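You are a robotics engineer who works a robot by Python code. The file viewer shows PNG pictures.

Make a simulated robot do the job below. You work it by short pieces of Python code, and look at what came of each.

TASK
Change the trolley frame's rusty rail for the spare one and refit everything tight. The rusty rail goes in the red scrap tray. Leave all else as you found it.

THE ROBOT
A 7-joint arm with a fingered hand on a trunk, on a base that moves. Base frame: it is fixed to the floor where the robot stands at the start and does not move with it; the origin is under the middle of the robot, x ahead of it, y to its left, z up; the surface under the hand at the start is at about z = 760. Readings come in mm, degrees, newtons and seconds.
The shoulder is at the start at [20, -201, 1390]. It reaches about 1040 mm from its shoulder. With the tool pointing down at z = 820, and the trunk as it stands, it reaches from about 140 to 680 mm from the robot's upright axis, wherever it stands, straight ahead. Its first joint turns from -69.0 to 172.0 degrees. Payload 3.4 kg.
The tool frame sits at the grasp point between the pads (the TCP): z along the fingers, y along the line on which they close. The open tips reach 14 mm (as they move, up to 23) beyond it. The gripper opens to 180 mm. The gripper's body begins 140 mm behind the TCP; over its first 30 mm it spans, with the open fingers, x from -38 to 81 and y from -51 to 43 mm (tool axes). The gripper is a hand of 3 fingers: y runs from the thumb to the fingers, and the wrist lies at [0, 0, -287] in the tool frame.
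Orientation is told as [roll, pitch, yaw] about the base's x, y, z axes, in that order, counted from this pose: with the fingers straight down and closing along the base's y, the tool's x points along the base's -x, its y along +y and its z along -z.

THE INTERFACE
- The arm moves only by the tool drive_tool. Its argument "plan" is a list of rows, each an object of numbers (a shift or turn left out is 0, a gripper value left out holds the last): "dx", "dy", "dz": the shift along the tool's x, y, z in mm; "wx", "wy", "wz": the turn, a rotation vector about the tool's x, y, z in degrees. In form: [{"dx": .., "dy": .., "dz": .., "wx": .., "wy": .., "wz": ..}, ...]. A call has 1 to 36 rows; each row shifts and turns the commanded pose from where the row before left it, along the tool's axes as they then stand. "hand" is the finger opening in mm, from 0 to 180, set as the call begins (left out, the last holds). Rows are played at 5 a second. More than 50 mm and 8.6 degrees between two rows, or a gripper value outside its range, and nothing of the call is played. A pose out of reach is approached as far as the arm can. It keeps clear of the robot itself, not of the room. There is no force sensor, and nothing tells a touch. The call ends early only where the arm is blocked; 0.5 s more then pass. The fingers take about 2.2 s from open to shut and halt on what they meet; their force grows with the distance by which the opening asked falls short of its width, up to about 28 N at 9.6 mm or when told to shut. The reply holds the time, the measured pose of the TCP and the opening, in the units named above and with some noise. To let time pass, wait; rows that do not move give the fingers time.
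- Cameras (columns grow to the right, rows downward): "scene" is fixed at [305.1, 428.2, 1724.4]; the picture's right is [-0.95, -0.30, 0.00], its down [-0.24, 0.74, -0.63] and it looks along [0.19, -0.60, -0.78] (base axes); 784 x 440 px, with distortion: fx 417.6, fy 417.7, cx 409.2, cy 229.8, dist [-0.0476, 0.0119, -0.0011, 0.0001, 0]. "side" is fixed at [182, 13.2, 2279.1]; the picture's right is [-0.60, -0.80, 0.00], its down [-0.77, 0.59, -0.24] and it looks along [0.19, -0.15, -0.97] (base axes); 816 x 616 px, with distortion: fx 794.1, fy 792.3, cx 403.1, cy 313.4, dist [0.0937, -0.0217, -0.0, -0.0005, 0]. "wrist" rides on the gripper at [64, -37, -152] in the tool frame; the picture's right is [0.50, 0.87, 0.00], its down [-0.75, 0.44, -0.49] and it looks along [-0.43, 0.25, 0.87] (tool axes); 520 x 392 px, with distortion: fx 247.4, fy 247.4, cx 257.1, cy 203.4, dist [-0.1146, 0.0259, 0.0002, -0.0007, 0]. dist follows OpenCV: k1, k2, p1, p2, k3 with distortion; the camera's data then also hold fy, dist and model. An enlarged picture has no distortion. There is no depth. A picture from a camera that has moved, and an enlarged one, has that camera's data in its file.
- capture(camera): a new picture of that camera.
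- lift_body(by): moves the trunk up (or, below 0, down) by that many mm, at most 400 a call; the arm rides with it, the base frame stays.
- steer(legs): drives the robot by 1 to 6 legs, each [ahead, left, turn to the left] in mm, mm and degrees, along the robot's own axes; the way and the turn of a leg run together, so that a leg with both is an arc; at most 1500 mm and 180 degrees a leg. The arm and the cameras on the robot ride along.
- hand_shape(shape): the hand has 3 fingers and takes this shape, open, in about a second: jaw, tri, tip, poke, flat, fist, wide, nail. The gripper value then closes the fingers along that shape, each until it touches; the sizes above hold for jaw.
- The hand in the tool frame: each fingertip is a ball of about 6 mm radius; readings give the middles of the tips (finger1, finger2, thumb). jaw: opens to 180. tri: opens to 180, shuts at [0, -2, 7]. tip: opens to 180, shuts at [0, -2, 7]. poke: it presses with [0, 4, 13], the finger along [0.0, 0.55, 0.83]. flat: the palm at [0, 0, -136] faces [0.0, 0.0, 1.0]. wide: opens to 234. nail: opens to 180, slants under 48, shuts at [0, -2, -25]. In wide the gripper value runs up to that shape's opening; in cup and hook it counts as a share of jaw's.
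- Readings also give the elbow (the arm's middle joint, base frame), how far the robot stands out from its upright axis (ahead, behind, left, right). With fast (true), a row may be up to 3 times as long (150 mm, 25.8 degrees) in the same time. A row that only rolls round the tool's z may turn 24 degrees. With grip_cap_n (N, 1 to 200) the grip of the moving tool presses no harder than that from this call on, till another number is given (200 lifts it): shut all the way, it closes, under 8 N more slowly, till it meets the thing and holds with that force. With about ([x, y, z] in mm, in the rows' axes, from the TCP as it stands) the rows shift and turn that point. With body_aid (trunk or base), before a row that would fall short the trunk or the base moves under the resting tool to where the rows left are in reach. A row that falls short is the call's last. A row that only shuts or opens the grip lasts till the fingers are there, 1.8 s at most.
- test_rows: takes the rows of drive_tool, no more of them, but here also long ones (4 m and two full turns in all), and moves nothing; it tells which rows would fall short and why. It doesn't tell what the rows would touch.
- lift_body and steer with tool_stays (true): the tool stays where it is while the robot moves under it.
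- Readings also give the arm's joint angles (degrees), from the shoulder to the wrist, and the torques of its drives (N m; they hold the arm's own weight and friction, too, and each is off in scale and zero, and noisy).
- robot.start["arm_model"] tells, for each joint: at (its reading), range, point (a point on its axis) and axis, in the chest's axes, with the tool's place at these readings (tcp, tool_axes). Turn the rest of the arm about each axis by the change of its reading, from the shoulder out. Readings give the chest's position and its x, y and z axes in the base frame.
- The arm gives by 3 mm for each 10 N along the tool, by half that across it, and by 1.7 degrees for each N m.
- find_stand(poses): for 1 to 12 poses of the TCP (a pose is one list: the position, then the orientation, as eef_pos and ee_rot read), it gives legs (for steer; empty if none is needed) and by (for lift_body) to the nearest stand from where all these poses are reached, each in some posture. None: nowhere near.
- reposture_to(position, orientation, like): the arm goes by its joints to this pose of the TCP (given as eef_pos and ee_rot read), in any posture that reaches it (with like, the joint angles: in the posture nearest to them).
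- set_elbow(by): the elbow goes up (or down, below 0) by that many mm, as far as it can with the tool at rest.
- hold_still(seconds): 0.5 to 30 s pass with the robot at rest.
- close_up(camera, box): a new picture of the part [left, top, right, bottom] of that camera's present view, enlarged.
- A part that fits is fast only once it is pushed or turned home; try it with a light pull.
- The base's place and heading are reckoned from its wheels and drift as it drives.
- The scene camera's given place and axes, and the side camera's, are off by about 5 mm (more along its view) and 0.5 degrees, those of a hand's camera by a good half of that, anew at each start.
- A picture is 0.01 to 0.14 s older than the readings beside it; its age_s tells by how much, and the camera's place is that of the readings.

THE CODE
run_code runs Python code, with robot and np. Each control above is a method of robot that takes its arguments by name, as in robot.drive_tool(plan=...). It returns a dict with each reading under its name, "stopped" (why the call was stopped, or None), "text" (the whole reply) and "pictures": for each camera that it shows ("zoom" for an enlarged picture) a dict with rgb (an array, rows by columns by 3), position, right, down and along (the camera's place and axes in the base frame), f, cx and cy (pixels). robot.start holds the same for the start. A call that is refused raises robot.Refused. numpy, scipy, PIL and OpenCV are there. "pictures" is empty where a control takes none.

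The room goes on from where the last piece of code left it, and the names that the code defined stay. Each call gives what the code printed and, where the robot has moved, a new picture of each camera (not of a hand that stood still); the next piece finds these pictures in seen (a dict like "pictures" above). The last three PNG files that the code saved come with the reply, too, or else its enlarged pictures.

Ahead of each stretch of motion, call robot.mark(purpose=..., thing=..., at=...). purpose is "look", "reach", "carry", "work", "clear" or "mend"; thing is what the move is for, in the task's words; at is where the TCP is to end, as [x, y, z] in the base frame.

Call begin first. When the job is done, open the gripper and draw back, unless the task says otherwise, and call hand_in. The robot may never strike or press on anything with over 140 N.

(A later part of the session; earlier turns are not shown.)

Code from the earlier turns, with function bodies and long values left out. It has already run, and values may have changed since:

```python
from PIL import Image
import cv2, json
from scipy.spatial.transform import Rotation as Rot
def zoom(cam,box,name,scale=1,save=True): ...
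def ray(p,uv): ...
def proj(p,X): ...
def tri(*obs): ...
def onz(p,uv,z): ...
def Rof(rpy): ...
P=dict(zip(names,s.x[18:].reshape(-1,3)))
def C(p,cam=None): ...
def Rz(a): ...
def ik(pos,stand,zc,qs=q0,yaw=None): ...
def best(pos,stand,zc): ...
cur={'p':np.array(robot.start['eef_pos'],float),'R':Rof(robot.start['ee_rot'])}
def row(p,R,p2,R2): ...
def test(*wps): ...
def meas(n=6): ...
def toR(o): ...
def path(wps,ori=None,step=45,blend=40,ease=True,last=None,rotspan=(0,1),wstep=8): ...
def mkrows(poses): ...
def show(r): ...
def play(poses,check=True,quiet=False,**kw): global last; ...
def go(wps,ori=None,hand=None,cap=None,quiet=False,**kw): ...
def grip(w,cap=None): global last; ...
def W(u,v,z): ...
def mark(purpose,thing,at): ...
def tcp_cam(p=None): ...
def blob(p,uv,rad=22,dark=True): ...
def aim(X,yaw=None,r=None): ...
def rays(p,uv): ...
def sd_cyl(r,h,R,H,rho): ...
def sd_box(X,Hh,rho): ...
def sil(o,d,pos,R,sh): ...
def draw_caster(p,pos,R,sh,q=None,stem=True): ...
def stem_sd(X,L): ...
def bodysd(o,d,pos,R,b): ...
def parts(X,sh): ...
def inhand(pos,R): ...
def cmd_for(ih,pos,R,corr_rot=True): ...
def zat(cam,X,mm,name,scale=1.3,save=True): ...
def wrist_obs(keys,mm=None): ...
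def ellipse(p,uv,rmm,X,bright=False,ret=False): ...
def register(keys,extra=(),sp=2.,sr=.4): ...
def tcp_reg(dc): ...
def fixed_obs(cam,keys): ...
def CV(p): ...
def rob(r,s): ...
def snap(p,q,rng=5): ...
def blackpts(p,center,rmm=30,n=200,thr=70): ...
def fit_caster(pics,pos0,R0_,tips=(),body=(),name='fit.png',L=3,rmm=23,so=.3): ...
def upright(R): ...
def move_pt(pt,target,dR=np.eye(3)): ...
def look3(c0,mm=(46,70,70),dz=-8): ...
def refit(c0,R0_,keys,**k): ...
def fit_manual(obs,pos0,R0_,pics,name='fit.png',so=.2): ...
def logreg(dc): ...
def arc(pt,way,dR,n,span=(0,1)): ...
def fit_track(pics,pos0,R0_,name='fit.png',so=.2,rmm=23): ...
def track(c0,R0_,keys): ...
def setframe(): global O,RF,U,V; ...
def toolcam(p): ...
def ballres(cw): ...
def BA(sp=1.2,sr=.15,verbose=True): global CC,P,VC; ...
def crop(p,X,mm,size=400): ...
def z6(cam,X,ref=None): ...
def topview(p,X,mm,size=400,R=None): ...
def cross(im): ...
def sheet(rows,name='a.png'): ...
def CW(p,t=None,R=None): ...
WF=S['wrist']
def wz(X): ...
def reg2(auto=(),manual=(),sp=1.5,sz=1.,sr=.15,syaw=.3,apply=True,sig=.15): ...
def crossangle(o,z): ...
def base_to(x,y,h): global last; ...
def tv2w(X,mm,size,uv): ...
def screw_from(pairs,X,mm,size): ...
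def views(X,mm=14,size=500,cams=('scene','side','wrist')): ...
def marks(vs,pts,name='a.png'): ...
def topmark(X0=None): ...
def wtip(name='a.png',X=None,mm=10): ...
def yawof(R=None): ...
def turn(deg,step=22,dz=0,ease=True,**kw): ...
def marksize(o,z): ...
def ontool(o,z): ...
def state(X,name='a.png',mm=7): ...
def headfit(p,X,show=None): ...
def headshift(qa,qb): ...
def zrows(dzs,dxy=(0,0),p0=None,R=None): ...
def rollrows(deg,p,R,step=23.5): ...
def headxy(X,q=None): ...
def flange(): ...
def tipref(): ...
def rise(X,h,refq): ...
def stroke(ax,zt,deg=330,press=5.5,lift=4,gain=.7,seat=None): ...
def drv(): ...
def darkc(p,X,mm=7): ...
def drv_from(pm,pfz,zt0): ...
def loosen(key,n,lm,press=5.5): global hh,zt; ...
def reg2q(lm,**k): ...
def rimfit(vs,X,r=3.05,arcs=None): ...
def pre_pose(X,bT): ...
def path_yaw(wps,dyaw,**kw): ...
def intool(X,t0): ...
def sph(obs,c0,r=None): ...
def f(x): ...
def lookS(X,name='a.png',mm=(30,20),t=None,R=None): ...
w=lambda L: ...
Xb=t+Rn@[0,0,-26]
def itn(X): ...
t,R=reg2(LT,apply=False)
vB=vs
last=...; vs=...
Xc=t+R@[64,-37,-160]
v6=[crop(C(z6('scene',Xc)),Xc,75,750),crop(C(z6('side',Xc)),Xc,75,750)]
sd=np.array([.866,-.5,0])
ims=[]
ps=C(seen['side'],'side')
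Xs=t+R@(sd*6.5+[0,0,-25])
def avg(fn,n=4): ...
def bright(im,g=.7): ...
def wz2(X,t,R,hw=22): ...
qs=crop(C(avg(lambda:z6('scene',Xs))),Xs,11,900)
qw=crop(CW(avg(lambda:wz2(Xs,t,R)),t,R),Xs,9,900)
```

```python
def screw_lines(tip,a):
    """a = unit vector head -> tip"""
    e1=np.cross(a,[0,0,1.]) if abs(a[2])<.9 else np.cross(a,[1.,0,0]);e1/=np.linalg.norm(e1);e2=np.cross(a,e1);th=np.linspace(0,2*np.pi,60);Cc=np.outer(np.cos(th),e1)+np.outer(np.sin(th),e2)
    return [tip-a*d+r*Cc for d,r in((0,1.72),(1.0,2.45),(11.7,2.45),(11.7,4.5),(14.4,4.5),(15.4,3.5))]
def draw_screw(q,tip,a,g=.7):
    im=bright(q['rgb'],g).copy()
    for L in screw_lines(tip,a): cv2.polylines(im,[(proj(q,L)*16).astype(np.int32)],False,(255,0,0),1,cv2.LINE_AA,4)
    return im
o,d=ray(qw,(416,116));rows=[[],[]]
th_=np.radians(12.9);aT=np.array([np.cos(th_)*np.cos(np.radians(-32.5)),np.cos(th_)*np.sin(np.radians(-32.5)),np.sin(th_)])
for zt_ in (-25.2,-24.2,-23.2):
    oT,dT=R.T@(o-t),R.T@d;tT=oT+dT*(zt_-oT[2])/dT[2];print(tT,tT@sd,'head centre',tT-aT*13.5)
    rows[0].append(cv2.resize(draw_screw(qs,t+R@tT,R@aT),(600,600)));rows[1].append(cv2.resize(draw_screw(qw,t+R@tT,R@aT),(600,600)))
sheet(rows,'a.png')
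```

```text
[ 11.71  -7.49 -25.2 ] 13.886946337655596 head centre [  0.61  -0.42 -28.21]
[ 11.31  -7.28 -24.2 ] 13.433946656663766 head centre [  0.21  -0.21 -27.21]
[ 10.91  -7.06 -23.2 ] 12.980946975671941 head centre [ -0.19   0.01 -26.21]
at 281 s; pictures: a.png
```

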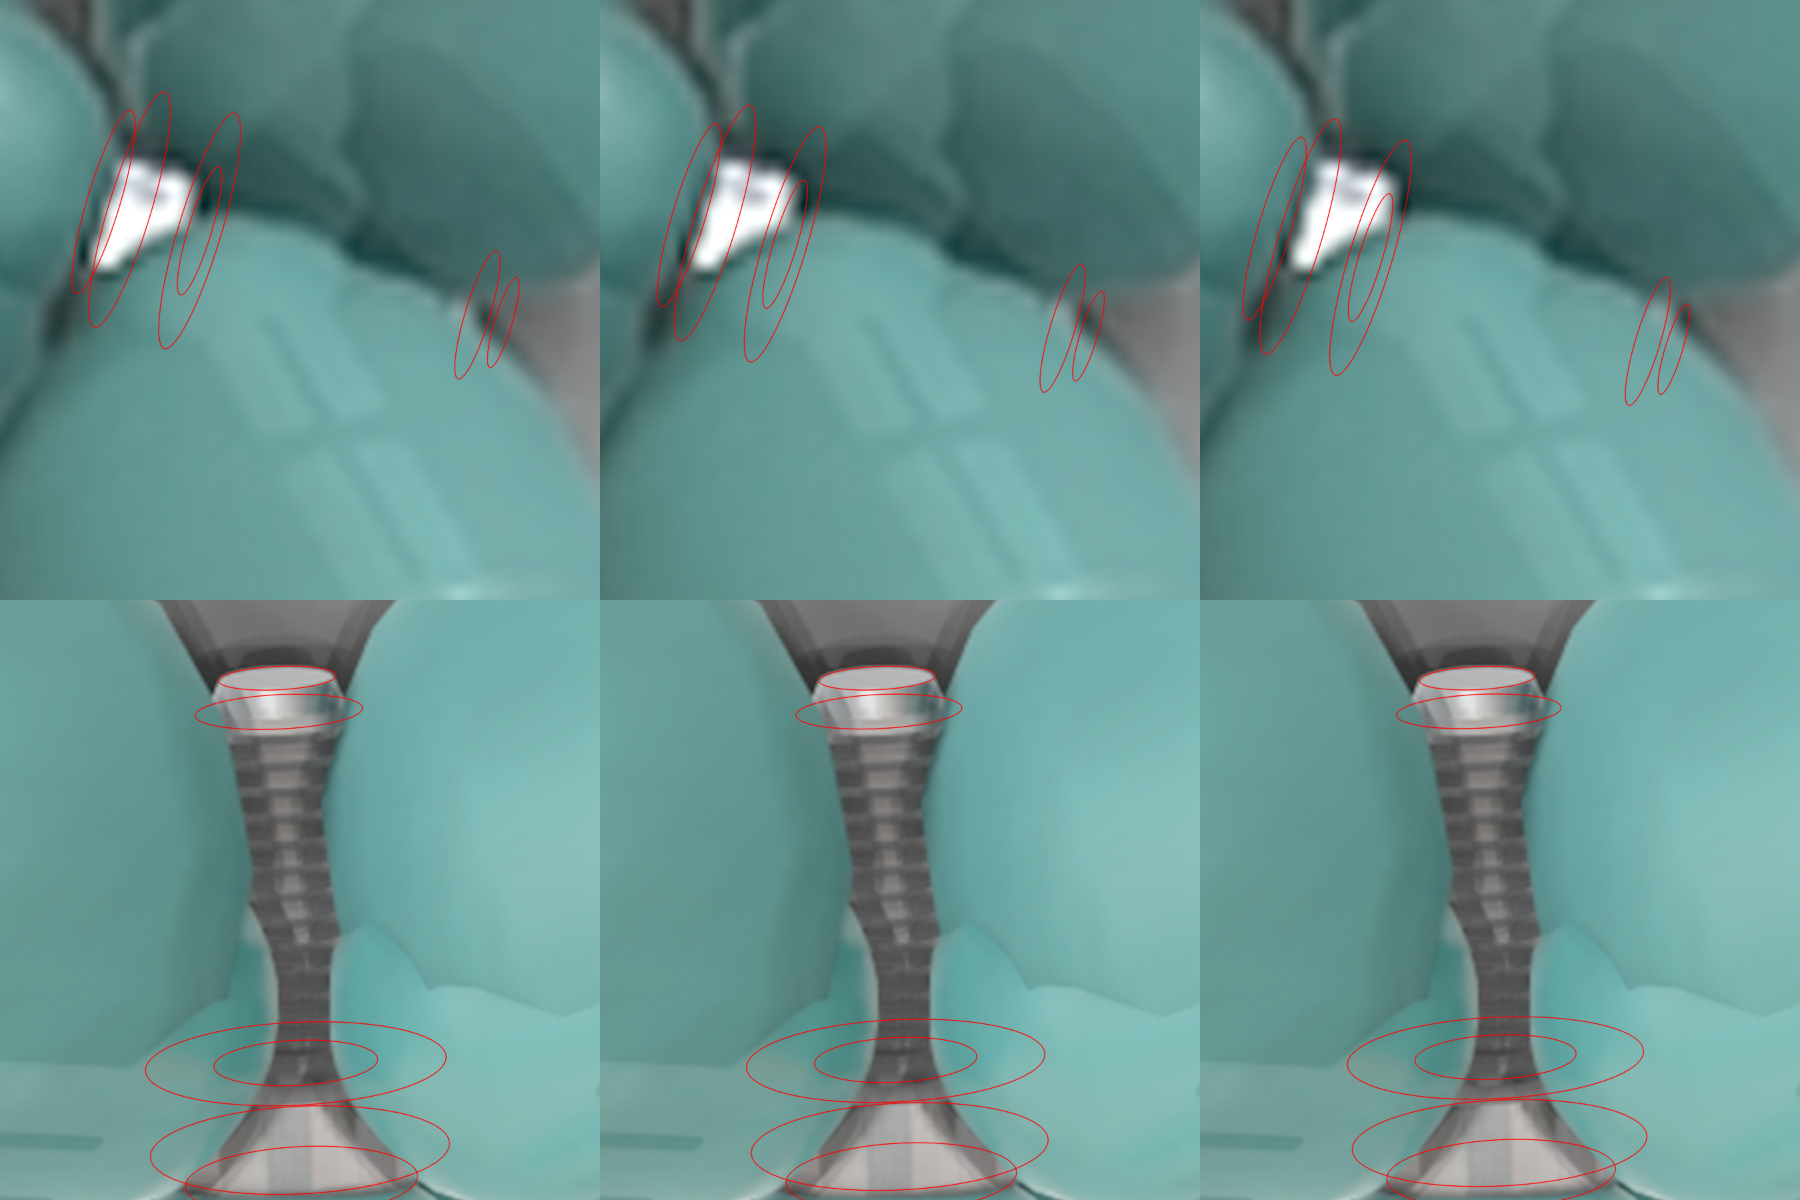

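```python
tipT=np.array([10.85,-7.03,-23.05]);aT=np.array([np.cos(th_)*np.cos(np.radians(-33)),np.cos(th_)*np.sin(np.radians(-33)),np.sin(th_)])
cur['p']=t.copy();cur['R']=Rof([0,0,-26.85])
def arcT(ptT,way,dR,step,span=(0,1),blend=15):
    """carry the tool-fixed point ptT along way while turning by dR (base axes)"""
    p0,R0_=cur['p'].copy(),cur['R'].copy();pt=p0+R0_@ptT;rv=Rot.from_matrix(dR).as_rotvec()
    while True:
        cur['p']=pt;ps=path(way,None,step=step,blend=blend);cur['p']=p0
        s=np.cumsum([np.linalg.norm(b[0]-a) for a,b in zip([pt]+[q[0] for q in ps],ps)]);s=np.clip((s/s[-1]-span[0])/(span[1]-span[0]),0,1)
        if np.diff(np.r_[0,s]).max()*np.degrees(np.linalg.norm(rv))<=7.5: break
        step*=.95
    out=[]
    for q,f in zip(ps,s): Rk=Rot.from_rotvec(rv*f).as_matrix()@R0_;out.append((q[0]-Rk@ptT,Rk))
    return out
aw=cur['R']@aT;dh=np.r_[aw[:2],0];dh/=np.linalg.norm(dh);uax=np.cross([0,0,1],dh);dRp=Rot.from_rotvec(uax*np.radians(62)).as_matrix()
tip0=cur['p']+cur['R']@tipT;print(tip0,dh)
ps=arcT(tipT,[tip0+[8,0,30],P['sb2']+[-30,0,22],P['sb2']+[0,0,16]],dRp,20,span=(.1,.95))
camc=[np.array([64,-37,-152.])+sd*8*.87+[0,0,4], np.array([64,-37,-152.])+sd*(13+7)+[0,0,-22.5+4.5]]
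for p,Rk in ps: print((p+Rk@tipT).round(1),[round((p+Rk@c_)[2],1) for c_ in camc],(p+Rk@camc[1]).round(0)[:2])
print(ps[-1][1]@aT, robot.test_rows(plan=mkrows(ps))['text'])
```

```text
[ 370.7  -275.57  771.09] [-0.99 -0.11  0.  ]
[ 372.5 -275.6  777.8] [np.float64(902.8), np.float64(924.8)] [ 292. -279.]
[ 376.5 -275.6  791.1] [np.float64(914.2), np.float64(935.8)] [ 292. -280.]
[ 389.8 -275.6  801.1] [np.float64(914.4), np.float64(934.2)] [ 288. -282.]
[ 407.2 -275.7  801.8] [np.float64(903.2), np.float64(920.7)] [ 289. -284.]
[ 424.6 -275.8  802.3] [np.float64(890.0), np.float64(905.0)] [ 292. -285.]
[ 442.  -275.8  802.8] [np.float64(875.3), np.float64(887.5)] [ 298. -287.]
[ 459.3 -275.9  803.2] [np.float64(859.4), np.float64(868.7)] [ 305. -288.]
[ 476.7 -276.   803.7] [np.float64(842.6), np.float64(848.7)] [ 316. -288.]
[ 494.1 -276.1  803.2] [np.float64(824.3), np.float64(827.1)] [ 329. -289.]
[ 508.8 -276.1  801.1] [np.float64(806.5), np.float64(806.5)] [ 342. -289.]
[ 518.6 -276.1  799.1] [np.float64(797.9), np.float64(796.7)] [ 351. -289.]
[ 523.4 -276.1  798.1] [np.float64(796.9), np.float64(795.7)] [ 356. -289.]
[-0.26 -0.03 -0.97] every row is in reach
fingertips at the last pose, as now bent (base frame): [[527.0, -266.0, 808.0], [533.0, -273.0, 818.0], [528.0, -280.0, 807.0]]
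at 281 s; pictures: scene, wrist, side
```

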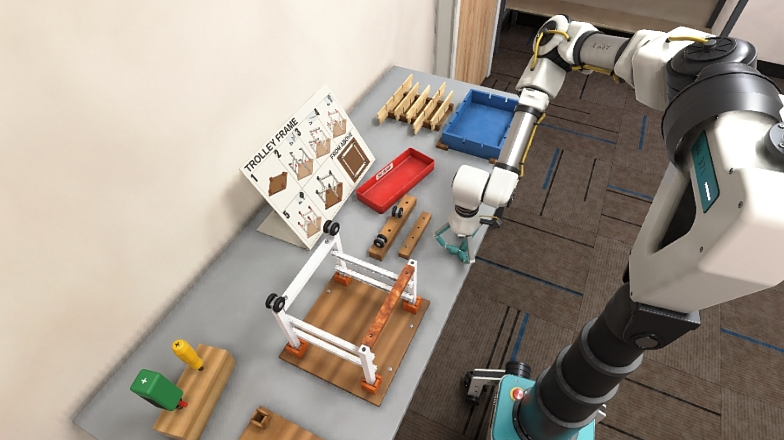

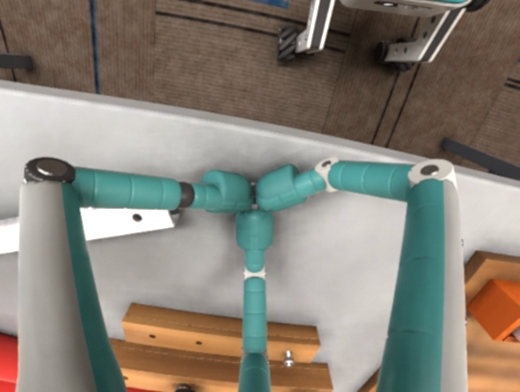

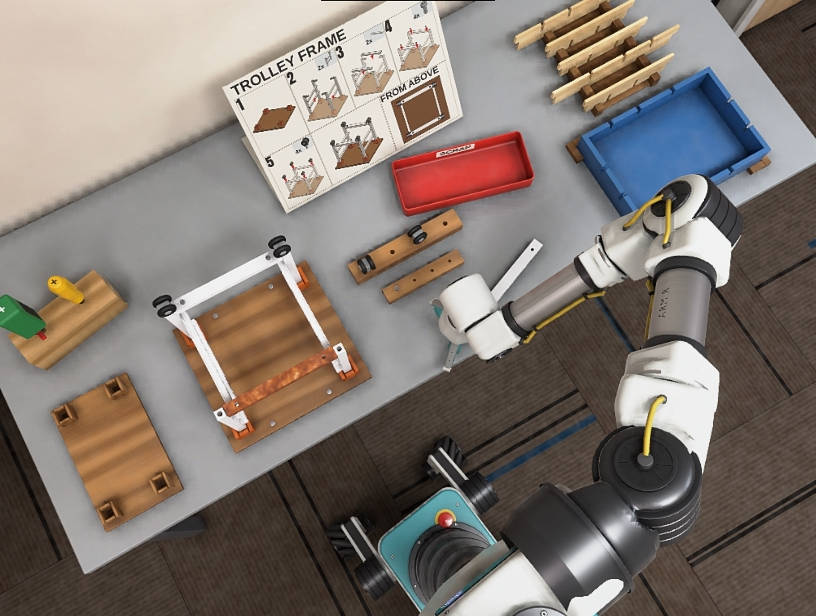

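```python
mark('mend','dropped right screw, to the small block',ps[-1][0]-[0,0,19])
play(ps);print(last['fingertips'])
tip=cur['p']+cur['R']@tipT
qw=crop(CW(wz(tip)),tip-[0,0,5],20,800);qs=crop(C(z6('scene',tip)),tip,45,800)
im=draw_screw(qw,tip,cur['R']@aT,1.);c=proj(qw,P['sb2']);cv2.circle(im,(int(c[0]),int(c[1])),4,(0,255,0),1)
sheet([[qs['rgb'],im]],'a.png')
```

```text
t 284.6 pos [ 552.3 -268.8  798.3] d [ 2.59  4.46 -0.42] rot [45.7, -47.8, -47.6] w 5.6 stop None
   q [37.1, 56.6, -106.7, 90.9, -56.0, -50.0, 80.6] tq [6.77, 13.74, 4.98, 3.2, -0.2, -0.63, -0.05] chest [30.2, -11.9, 1390.3]
[[7.1, 4.0, -25.8], [-7.0, 3.8, -24.9], [-0.4, -8.1, -25.7]]
at 285 s; pictures: scene, wrist, side, a.png
```

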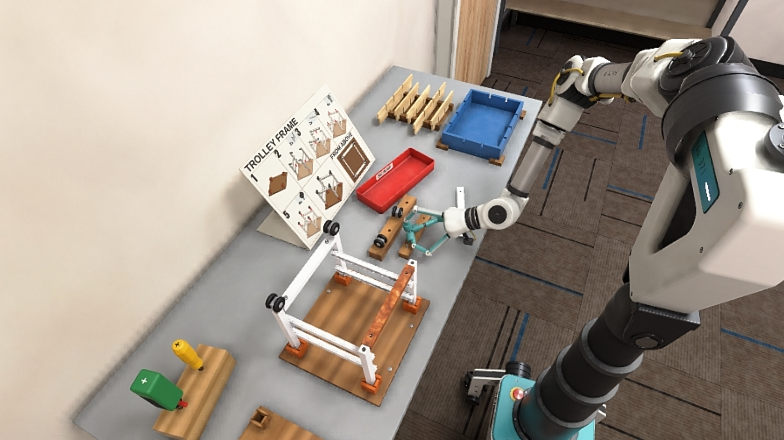

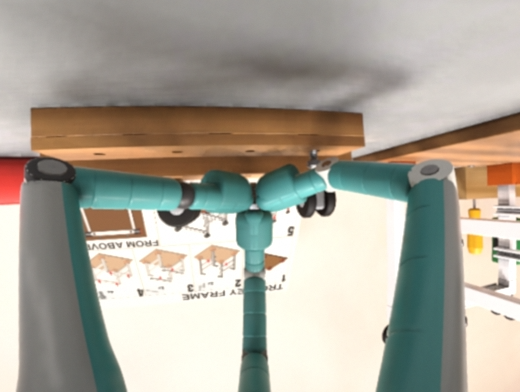

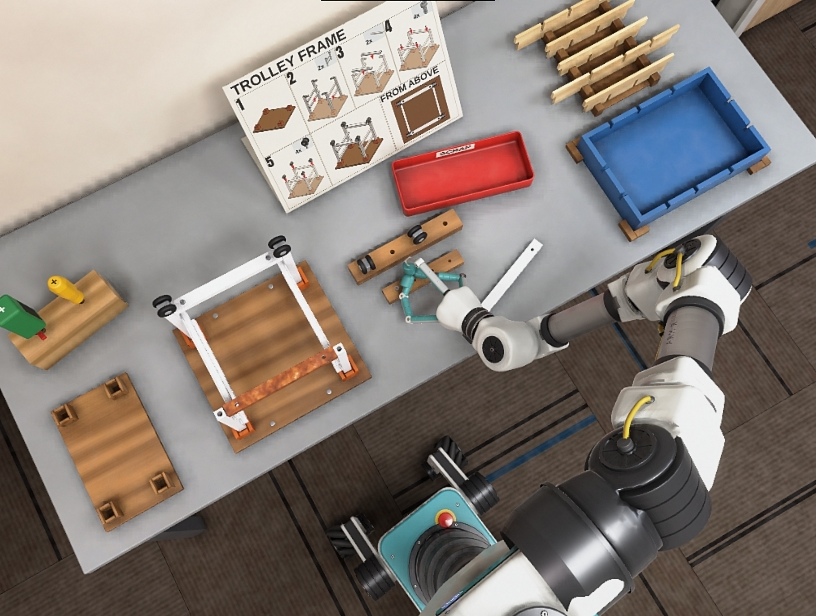

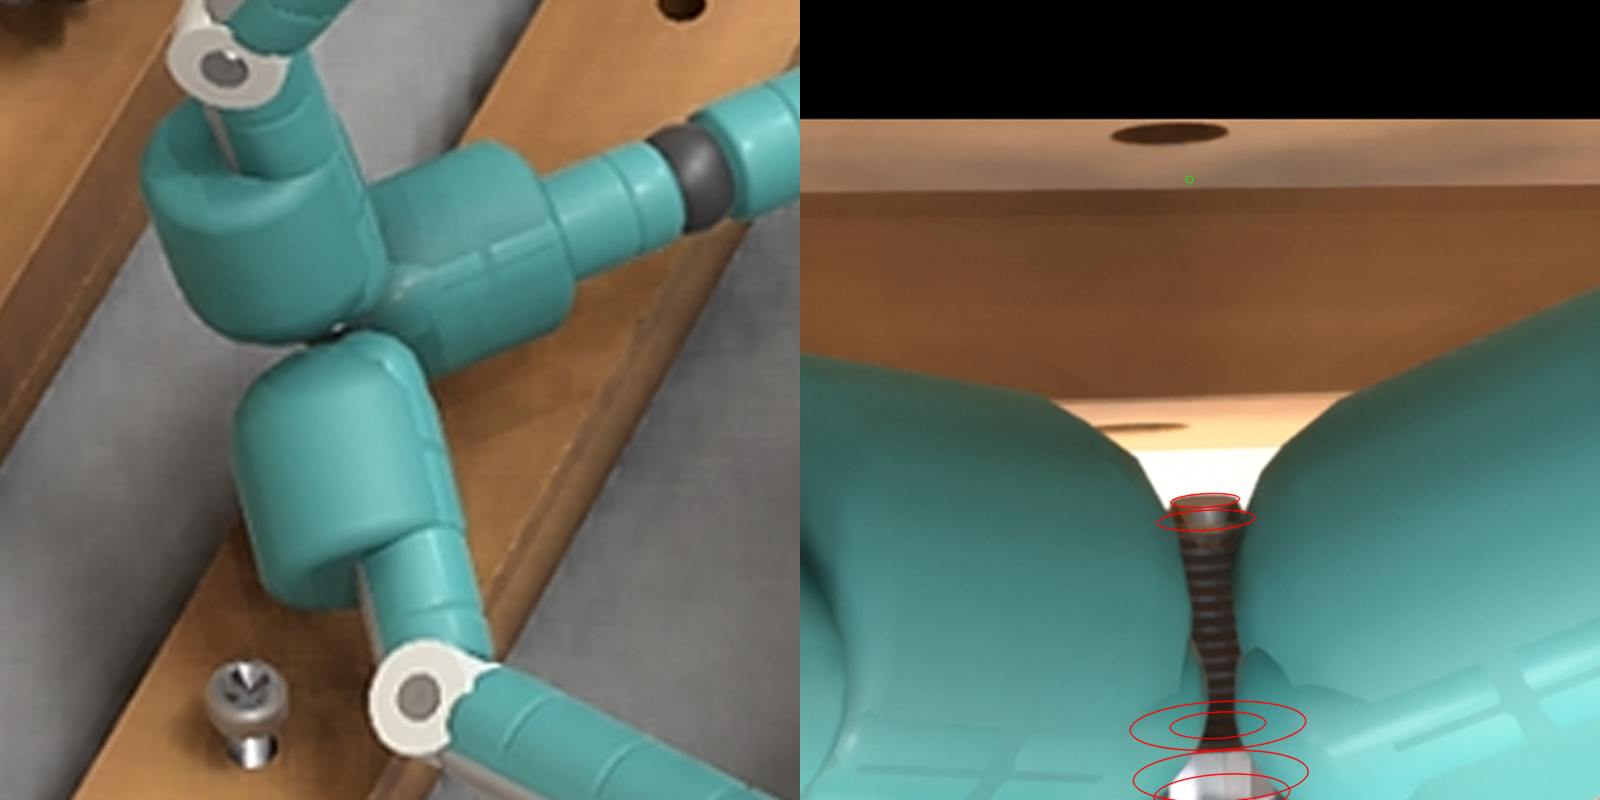

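```python
keys=['sb2','sb3','sb4','sb1','ytop','gtop'];pics={};ims=[]
for k in keys:
    p=wz(P[k]);q=crop(CW(p),P[k],9 if k[:2]=='sb' else 35,500);pics[k]=(p,q);im=q['rgb'].copy();cv2.circle(im,(250,250),3,(0,255,0),1);ims.append(im)
sheet([ims[:3],ims[3:]],'a.png')
pw=robot.capture(camera='wrist')['pictures']['wrist'];Image.fromarray(cv2.resize(pw['rgb'],None,fx=2.5,fy=2.5,interpolation=cv2.INTER_CUBIC)).save('w.png')
```

```text
at 285 s; pictures: a.png, w.png
```

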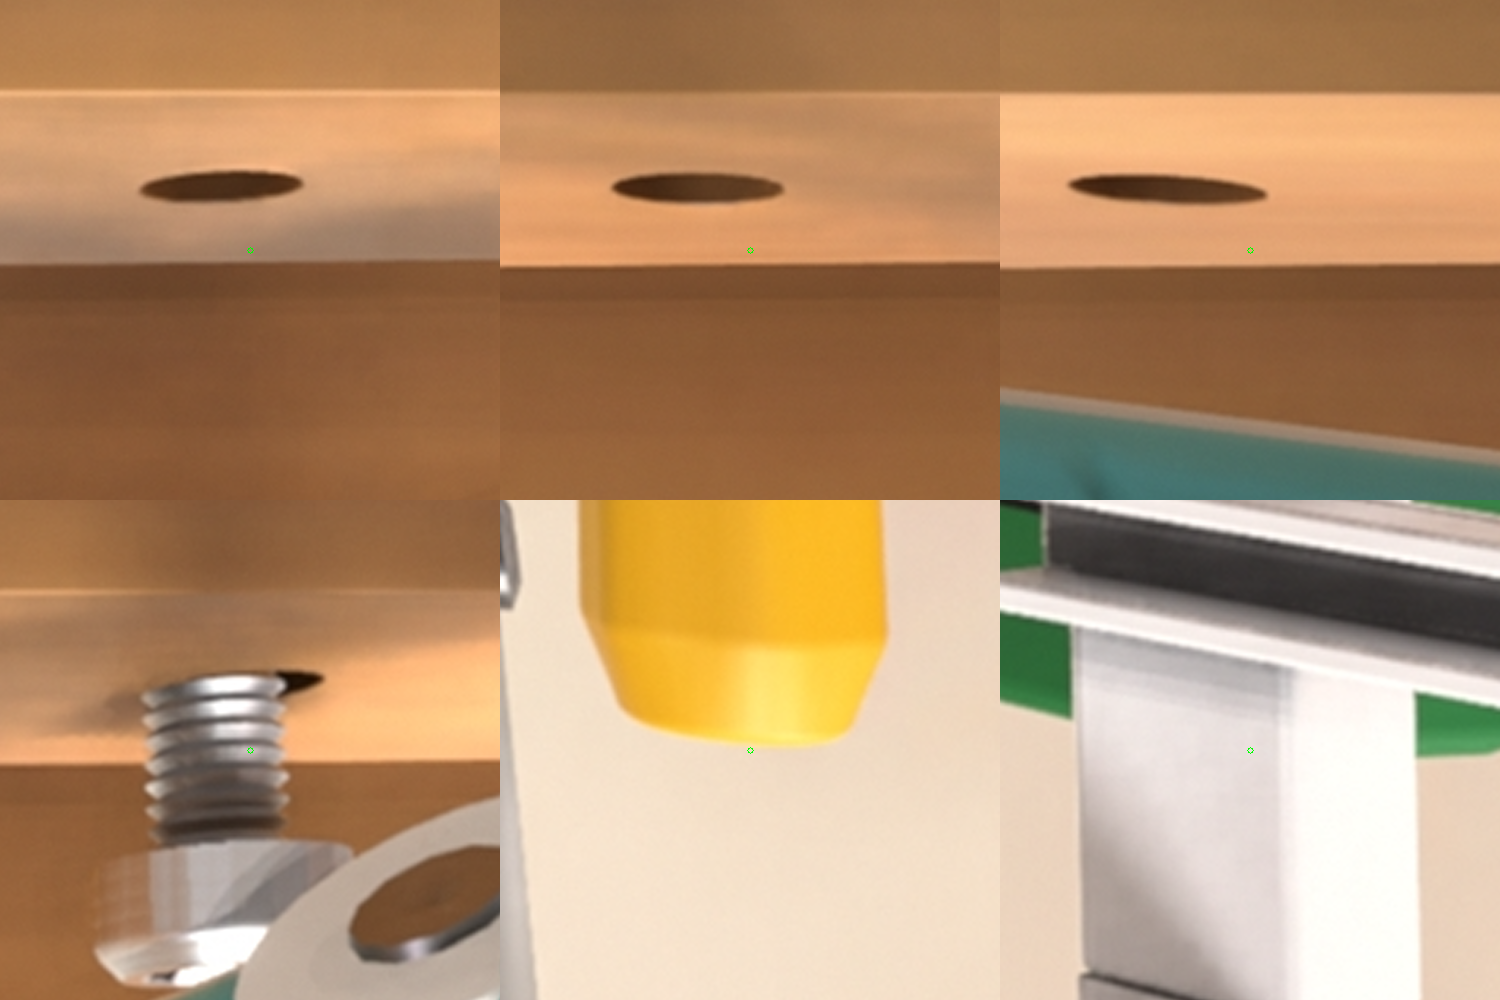

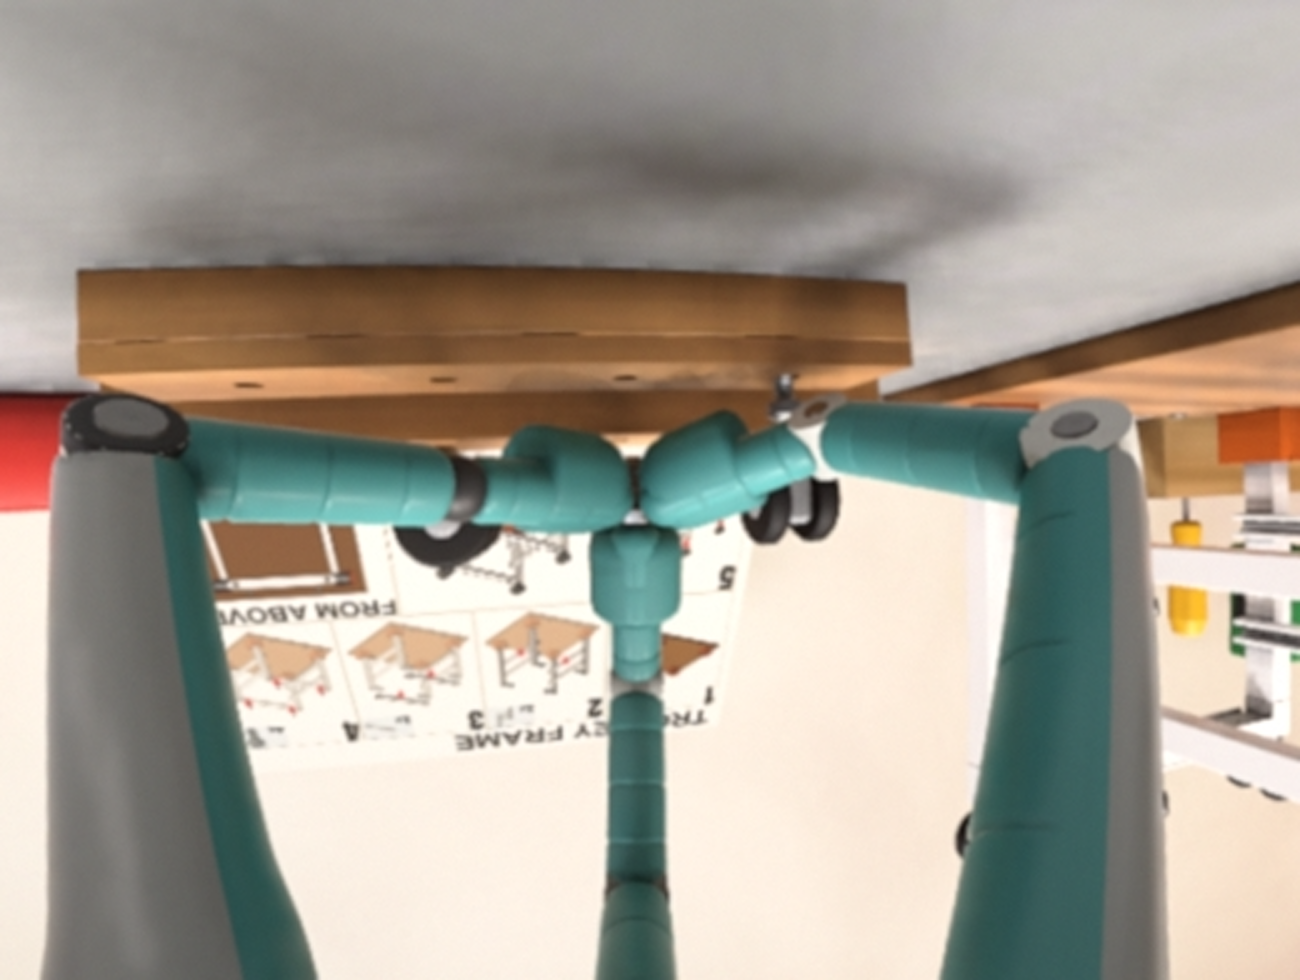

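```python
def raw(k,uv):
    p,q=pics[k];o,d=ray(q,uv);return (k,p,proj(CW(p),o+d*100))
man=[raw('sb2',(221.5,186)),raw('sb3',(198.5,187.5)),raw('sb4',(168.5,188.5)),raw('sb1',(240,184)),raw('ytop',(236,215))]
t,R=reg2([],man,sp=3,sz=3,sr=.3,syaw=.4,apply=False,sig=.08)
print('tip',t+R@tipT,t+R@tipT-P['sb2'],'axis',R@aT)
t2,R2=reg2([],man[:4],sp=3,sz=3,sr=.2,syaw=.2,apply=False,sig=.08);print('tip',t2+R2@tipT-P['sb2'])
# cross-check in the fixed cameras: thumb cross and f2 joint
tip=t+R@tipT
v7=[crop(C(z6(cam,tip)),tip+[0,0,10],25,700) for cam in('scene','side')]
sheet([[draw_screw(q,tip,R@aT,1.) for q in v7]],'a.png')
```

```text
reg [ 2.5   1.17  2.05  0.07 -0.44  0.17] res [-0.01 -0.02 -0.02 -0.01  0.02  0.04  0.01 -0.02 -0.    0.01] -> [ 552.21 -272.09  800.77] [ 46.25 -48.02 -48.23]
tip [ 525.96 -274.99  799.97] [ 2.52  1.09 17.84] axis [-0.25 -0.03 -0.97]
reg [ 2.66  1.15  1.82  0.09 -0.01  0.12] res [-0.01 -0.01 -0.04 -0.01  0.02  0.    0.02  0.02] -> [ 552.37 -272.11  800.54] [ 45.79 -47.72 -47.94]
tip [ 2.66  1.1  17.81]
at 285 s; pictures: a.png
```

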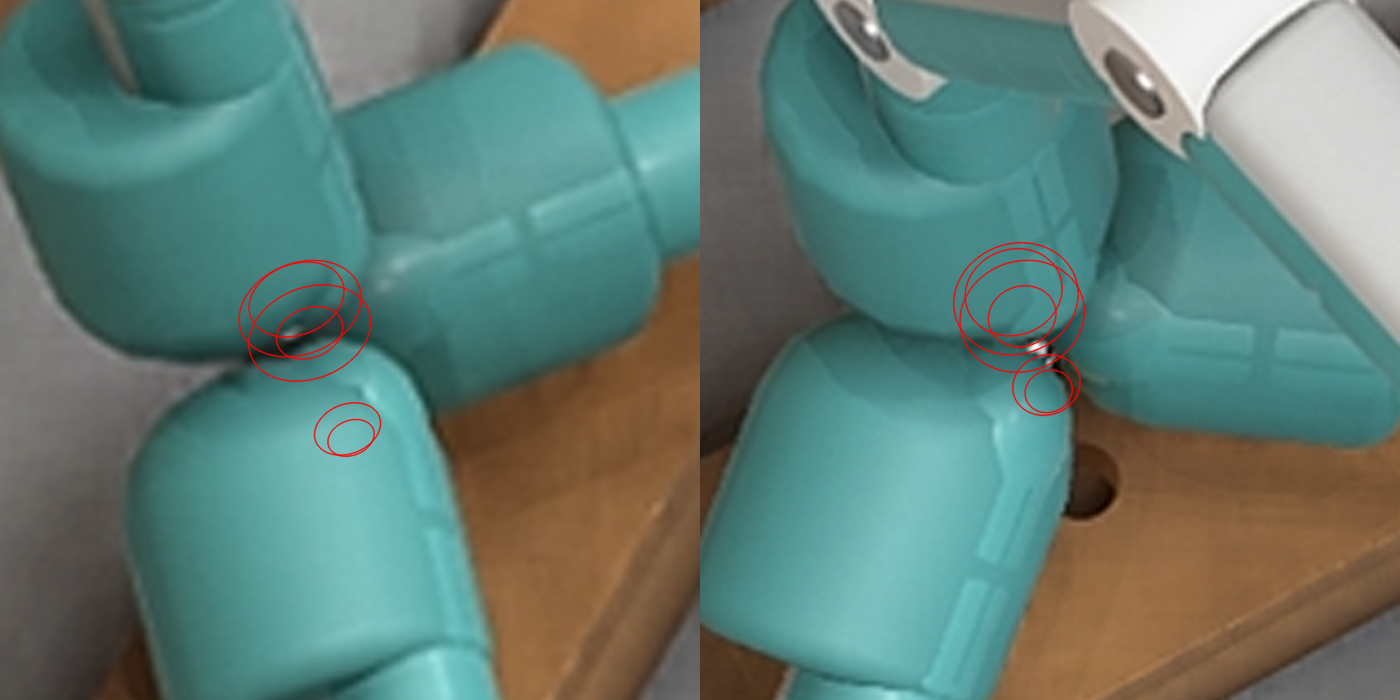

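```python
cur['p']=t.copy();cur['R']=R.copy();Rp=R.copy()
tg=P['sb2']+[.3,0,1.6]-Rp@tipT
go([tg+[0,0,7],tg],Rp,step=6,blend=4)
def regT(show_=True):
    global pics
    ims=[];man=[]
    for k in ['sb3','sb4','sb1','sb2']:
        p=wz(P[k]);q=crop(CW(p),P[k],9,450);pics[k]=(p,q);im=q['rgb'].copy();cv2.circle(im,(225,225),3,(0,255,0),1);ims.append(im)
    sheet([ims],'b.png')
regT()
tip=cur['p']+cur['R']@tipT
qw=crop(CW(avg(lambda:wz2(tip,cur['p'],cur['R']),2)),tip,8,800);q2=crop(C(z6('side',tip)),tip,14,800)
im=draw_screw(qw,tip,cur['R']@aT,.6);im2=draw_screw(q2,tip,cur['R']@aT,.7)
a=np.linspace(0,2*np.pi,60);rim=P['sb2']+np.c_[2.9*np.cos(a),2.9*np.sin(a),0*a]
for q,i in((qw,im),(q2,im2)): cv2.polylines(i,[(proj(q,rim)*16).astype(np.int32)],False,(0,255,0),1,cv2.LINE_AA,4)
sheet([[im2,im]],'a.png')
```

```text
t 286.0 pos [ 548.1 -271.   783.5] d [-1.9   2.19 -1.03] rot [45.7, -47.8, -47.5] w 5.2 stop None
   q [35.9, 55.4, -106.5, 87.9, -57.8, -49.6, 83.1] tq [6.9, 13.92, 4.53, 3.27, 0.0, -0.27, -0.06] chest [29.9, -11.8, 1390.3]
at 286 s; pictures: scene, wrist, side, b.png, a.png
```

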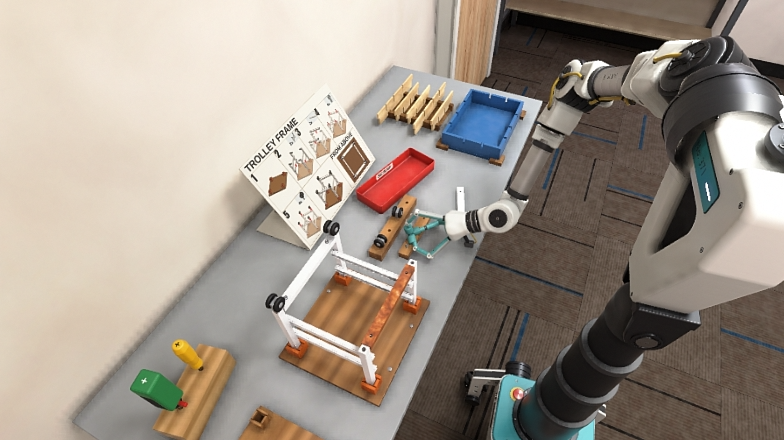

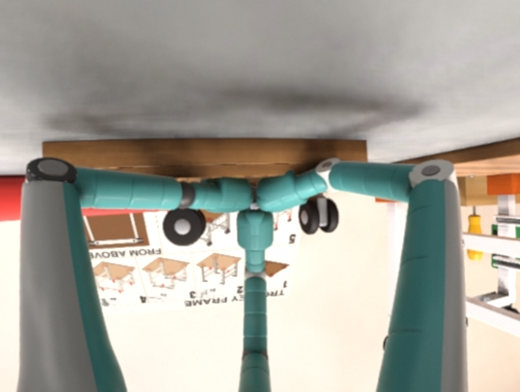

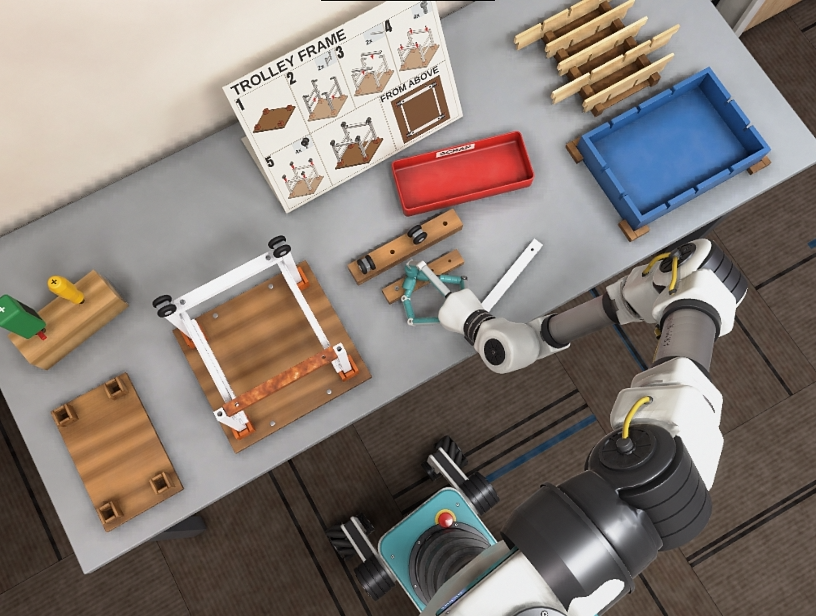

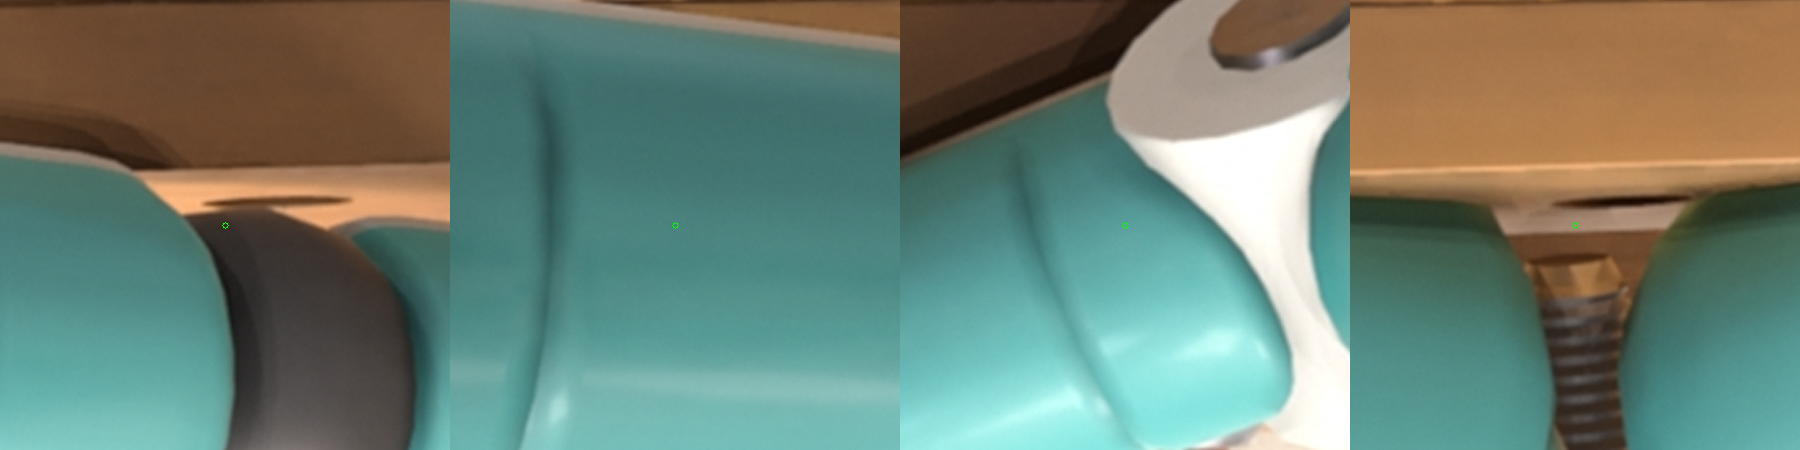

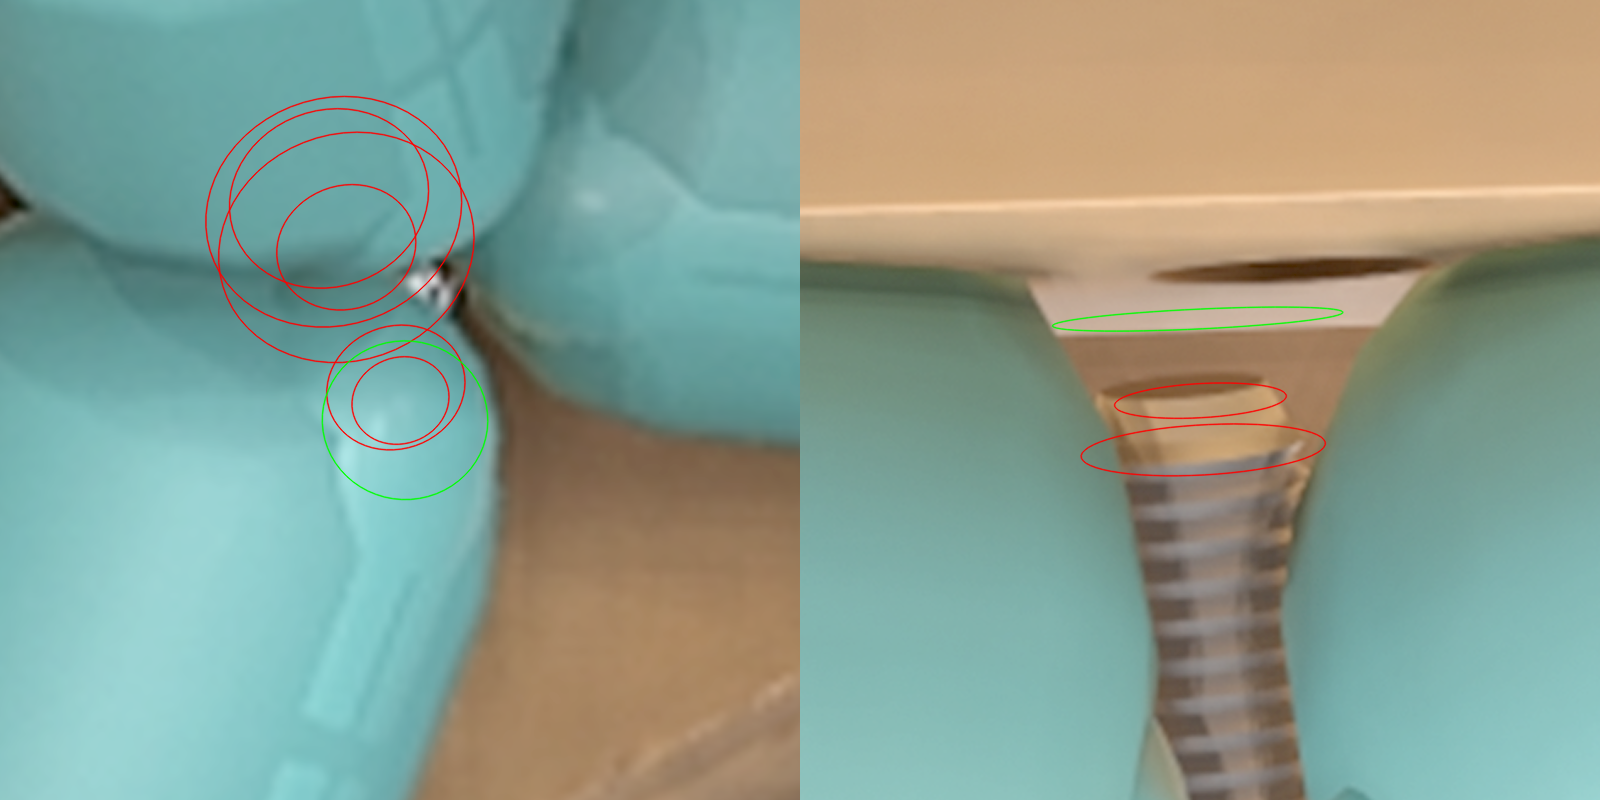

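```python
fixed_obs('side',['sb4']);fixed_obs('scene',['sb4']);print()
v8=views(P['pkL'],9,400,cams=('scene','side'));print(rimfit(v8,P['pkL']),P['pkL'])
p=wz(P['ytop']);q=crop(CW(p),P['ytop'],35,500);pics['ytop']=(p,q)
p=wz(P['sb3']);q3=crop(CW(p),P['sb3'],6,500);pics['sb3']=(p,q3)
# the fixed cameras' view of the finger marks, now and at the last stop
vn=[crop(C(z6(cam,tip)),tip+[0,0,10],25,700) for cam in('scene','side')]
sheet([[q['rgb'],q3['rgb']]],'b.png');sheet([[q['rgb'] for q in vn]],'a.png')
```

```text
sb4 side [0.2 0.2] 0.13; sb4 scene [0.1 0. ] 0.19; 
(array([ 529.69, -237.63,  790.5 ]), 0.1466855408528589) [ 529.57 -236.86  792.11]
at 286 s; pictures: b.png, a.png
```

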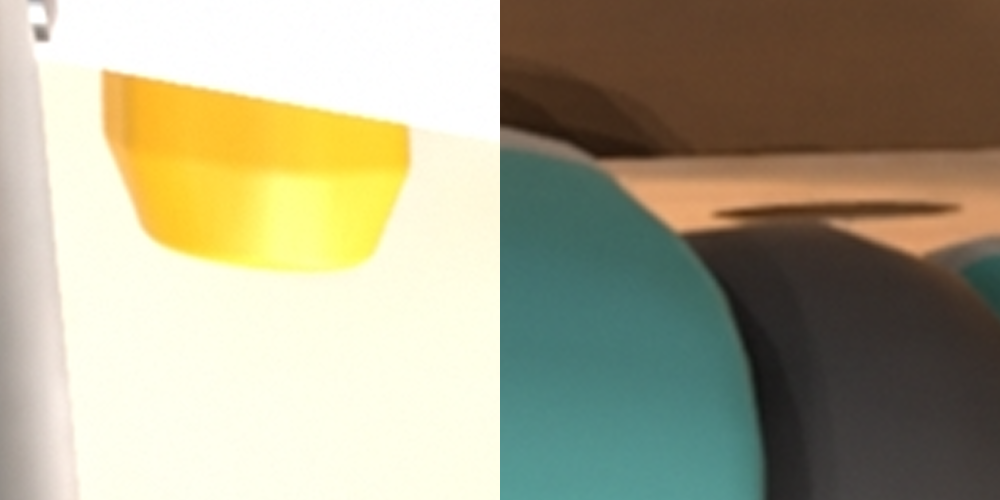

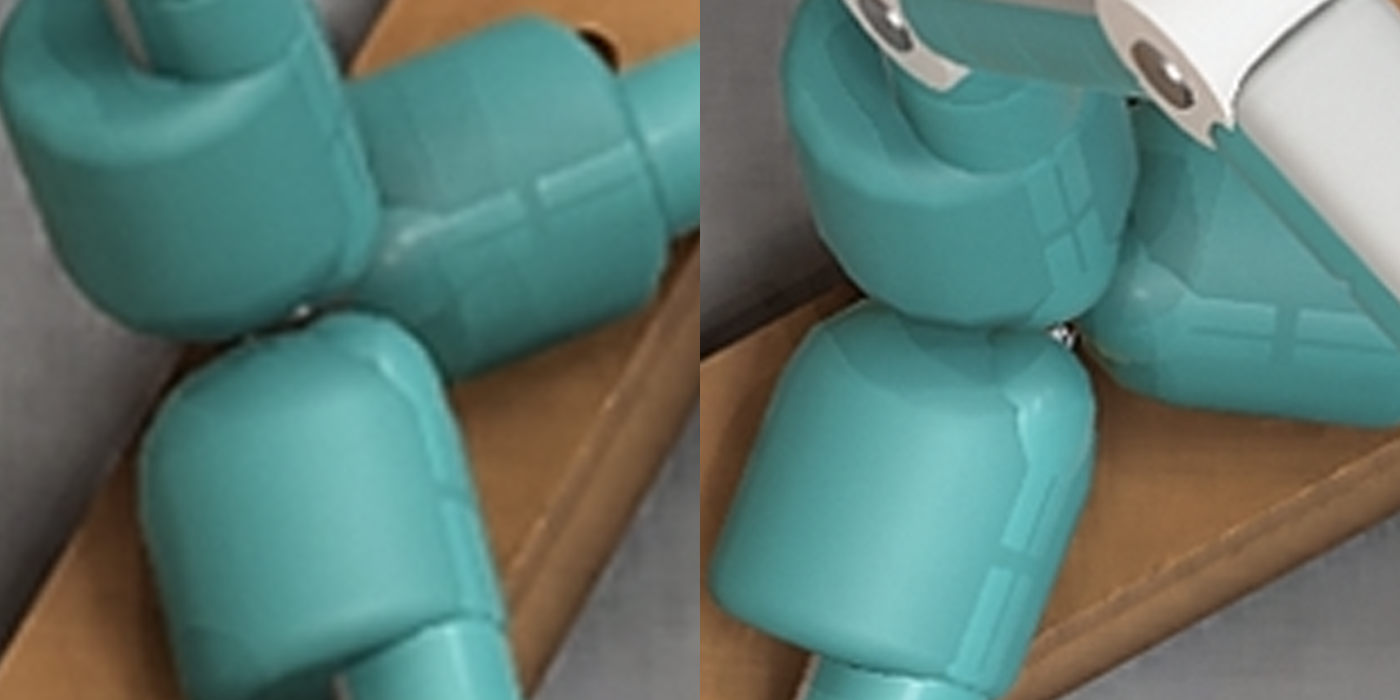

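```python
tprev=t.copy()
dv=[]
for a0,b0,a1,b1 in (((524,228),(564,360),(531,199),(583,335)),((440,518),(291,573),(448,495),(310,558))):
    X0,e0=tri((v7[0],a0),(v7[1],b0));X1,e1=tri((vn[0],a1),(vn[1],b1));print(e0,e1,(X1-cur['p'])-(X0-tprev),Rp.T@(X0-tprev))
pics['sb2']=(None,None)
pz=wz2(tip,cur['p'],cur['R']);o,d=ray(qw,(497,270))
man=[('sb2',pz,proj(CW(pz),o+d*100)),raw('sb3',(338,210)),raw('ytop',(259,241))]
t,R=reg2([],man,sp=3,sz=3,sr=.15,syaw=.15,apply=False,sig=.08);print(t+R@tipT-P['sb2'])
```

```text
[0.52, 0.52] [0.33, 0.33] [ 0.27 -2.03  0.89] [ -0.61 -11.11 -39.69]
[0.0, 0.0] [0.01, 0.01] [-0.1  -1.6   0.86] [ 14.3    8.3  -36.33]
reg [-0.3  -2.05  0.89  0.01 -0.    0.03] res [-0.    0.01 -0.   -0.01  0.   -0.  ] -> [ 549.7  -275.23  785.42] [ 46.25 -48.01 -48.21]
[ 0.   -2.06  2.49]
at 286 s; pictures: 1049_zoom.png
```

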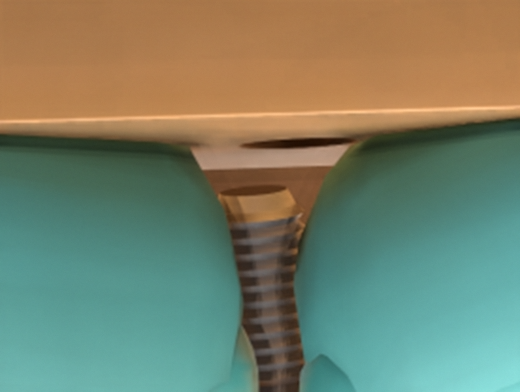

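```python
cur['p']=t.copy()
def tipfrom(q,uv,zt_):
    o,d=ray(q,uv);oT,dT=q_R.T@(o-q_t),q_R.T@d;return oT+dT*(zt_-oT[2])/dT[2]
q_t,q_R=tg.copy(),Rp.copy()
tipT=tipfrom(qw,(384,385),-21.9);print(tipT)
th_=np.radians(18.5);aT=np.array([np.cos(th_)*np.cos(np.radians(-35)),np.cos(th_)*np.sin(np.radians(-35)),np.sin(th_)])
print('tip-hole',cur['p']+Rp@tipT-P['sb2'],Rp@aT)
tg=P['sb2']+[0,0,1.2]-Rp@tipT
go([tg],Rp,step=1.5)
def lookT():
    global qw,pz,q3,pz3
    X=P['sb2']+[0,0,2];pz=wz2(X,cur['p'],cur['R']);qw=crop(CW(pz),X,8,800);pz3=wz(P['sb3']);q3=crop(CW(pz3),P['sb3'],8,800)
    tip=cur['p']+cur['R']@tipT;im=draw_screw(qw,tip,cur['R']@aT,.6);i3=q3['rgb'].copy()
    cv2.polylines(im,[(proj(qw,rim)*16).astype(np.int32)],False,(0,255,0),1,cv2.LINE_AA,4);cv2.polylines(i3,[(proj(q3,rim-P['sb2']+P['sb3'])*16).astype(np.int32)],False,(0,255,0),1,cv2.LINE_AA,4)
    sheet([[i3,im]],'a.png')
lookT()
```

```text
[ 10.5   -7.23 -21.9 ]
tip-hole [ 1.14 -2.28  2.12] [-0.15 -0.05 -0.99]
t 287.1 pos [ 548.6 -269.   783.2] d [ 0.04  3.95 -1.3 ] rot [45.6, -47.8, -47.4] w 5.4 stop None
   q [35.8, 55.3, -106.4, 88.0, -57.7, -49.6, 82.9] tq [6.0, 12.58, 4.38, 3.3, 0.08, -0.29, -0.11] chest [29.0, -12.1, 1392.8]
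at 287 s; pictures: scene, wrist, side, a.png
```

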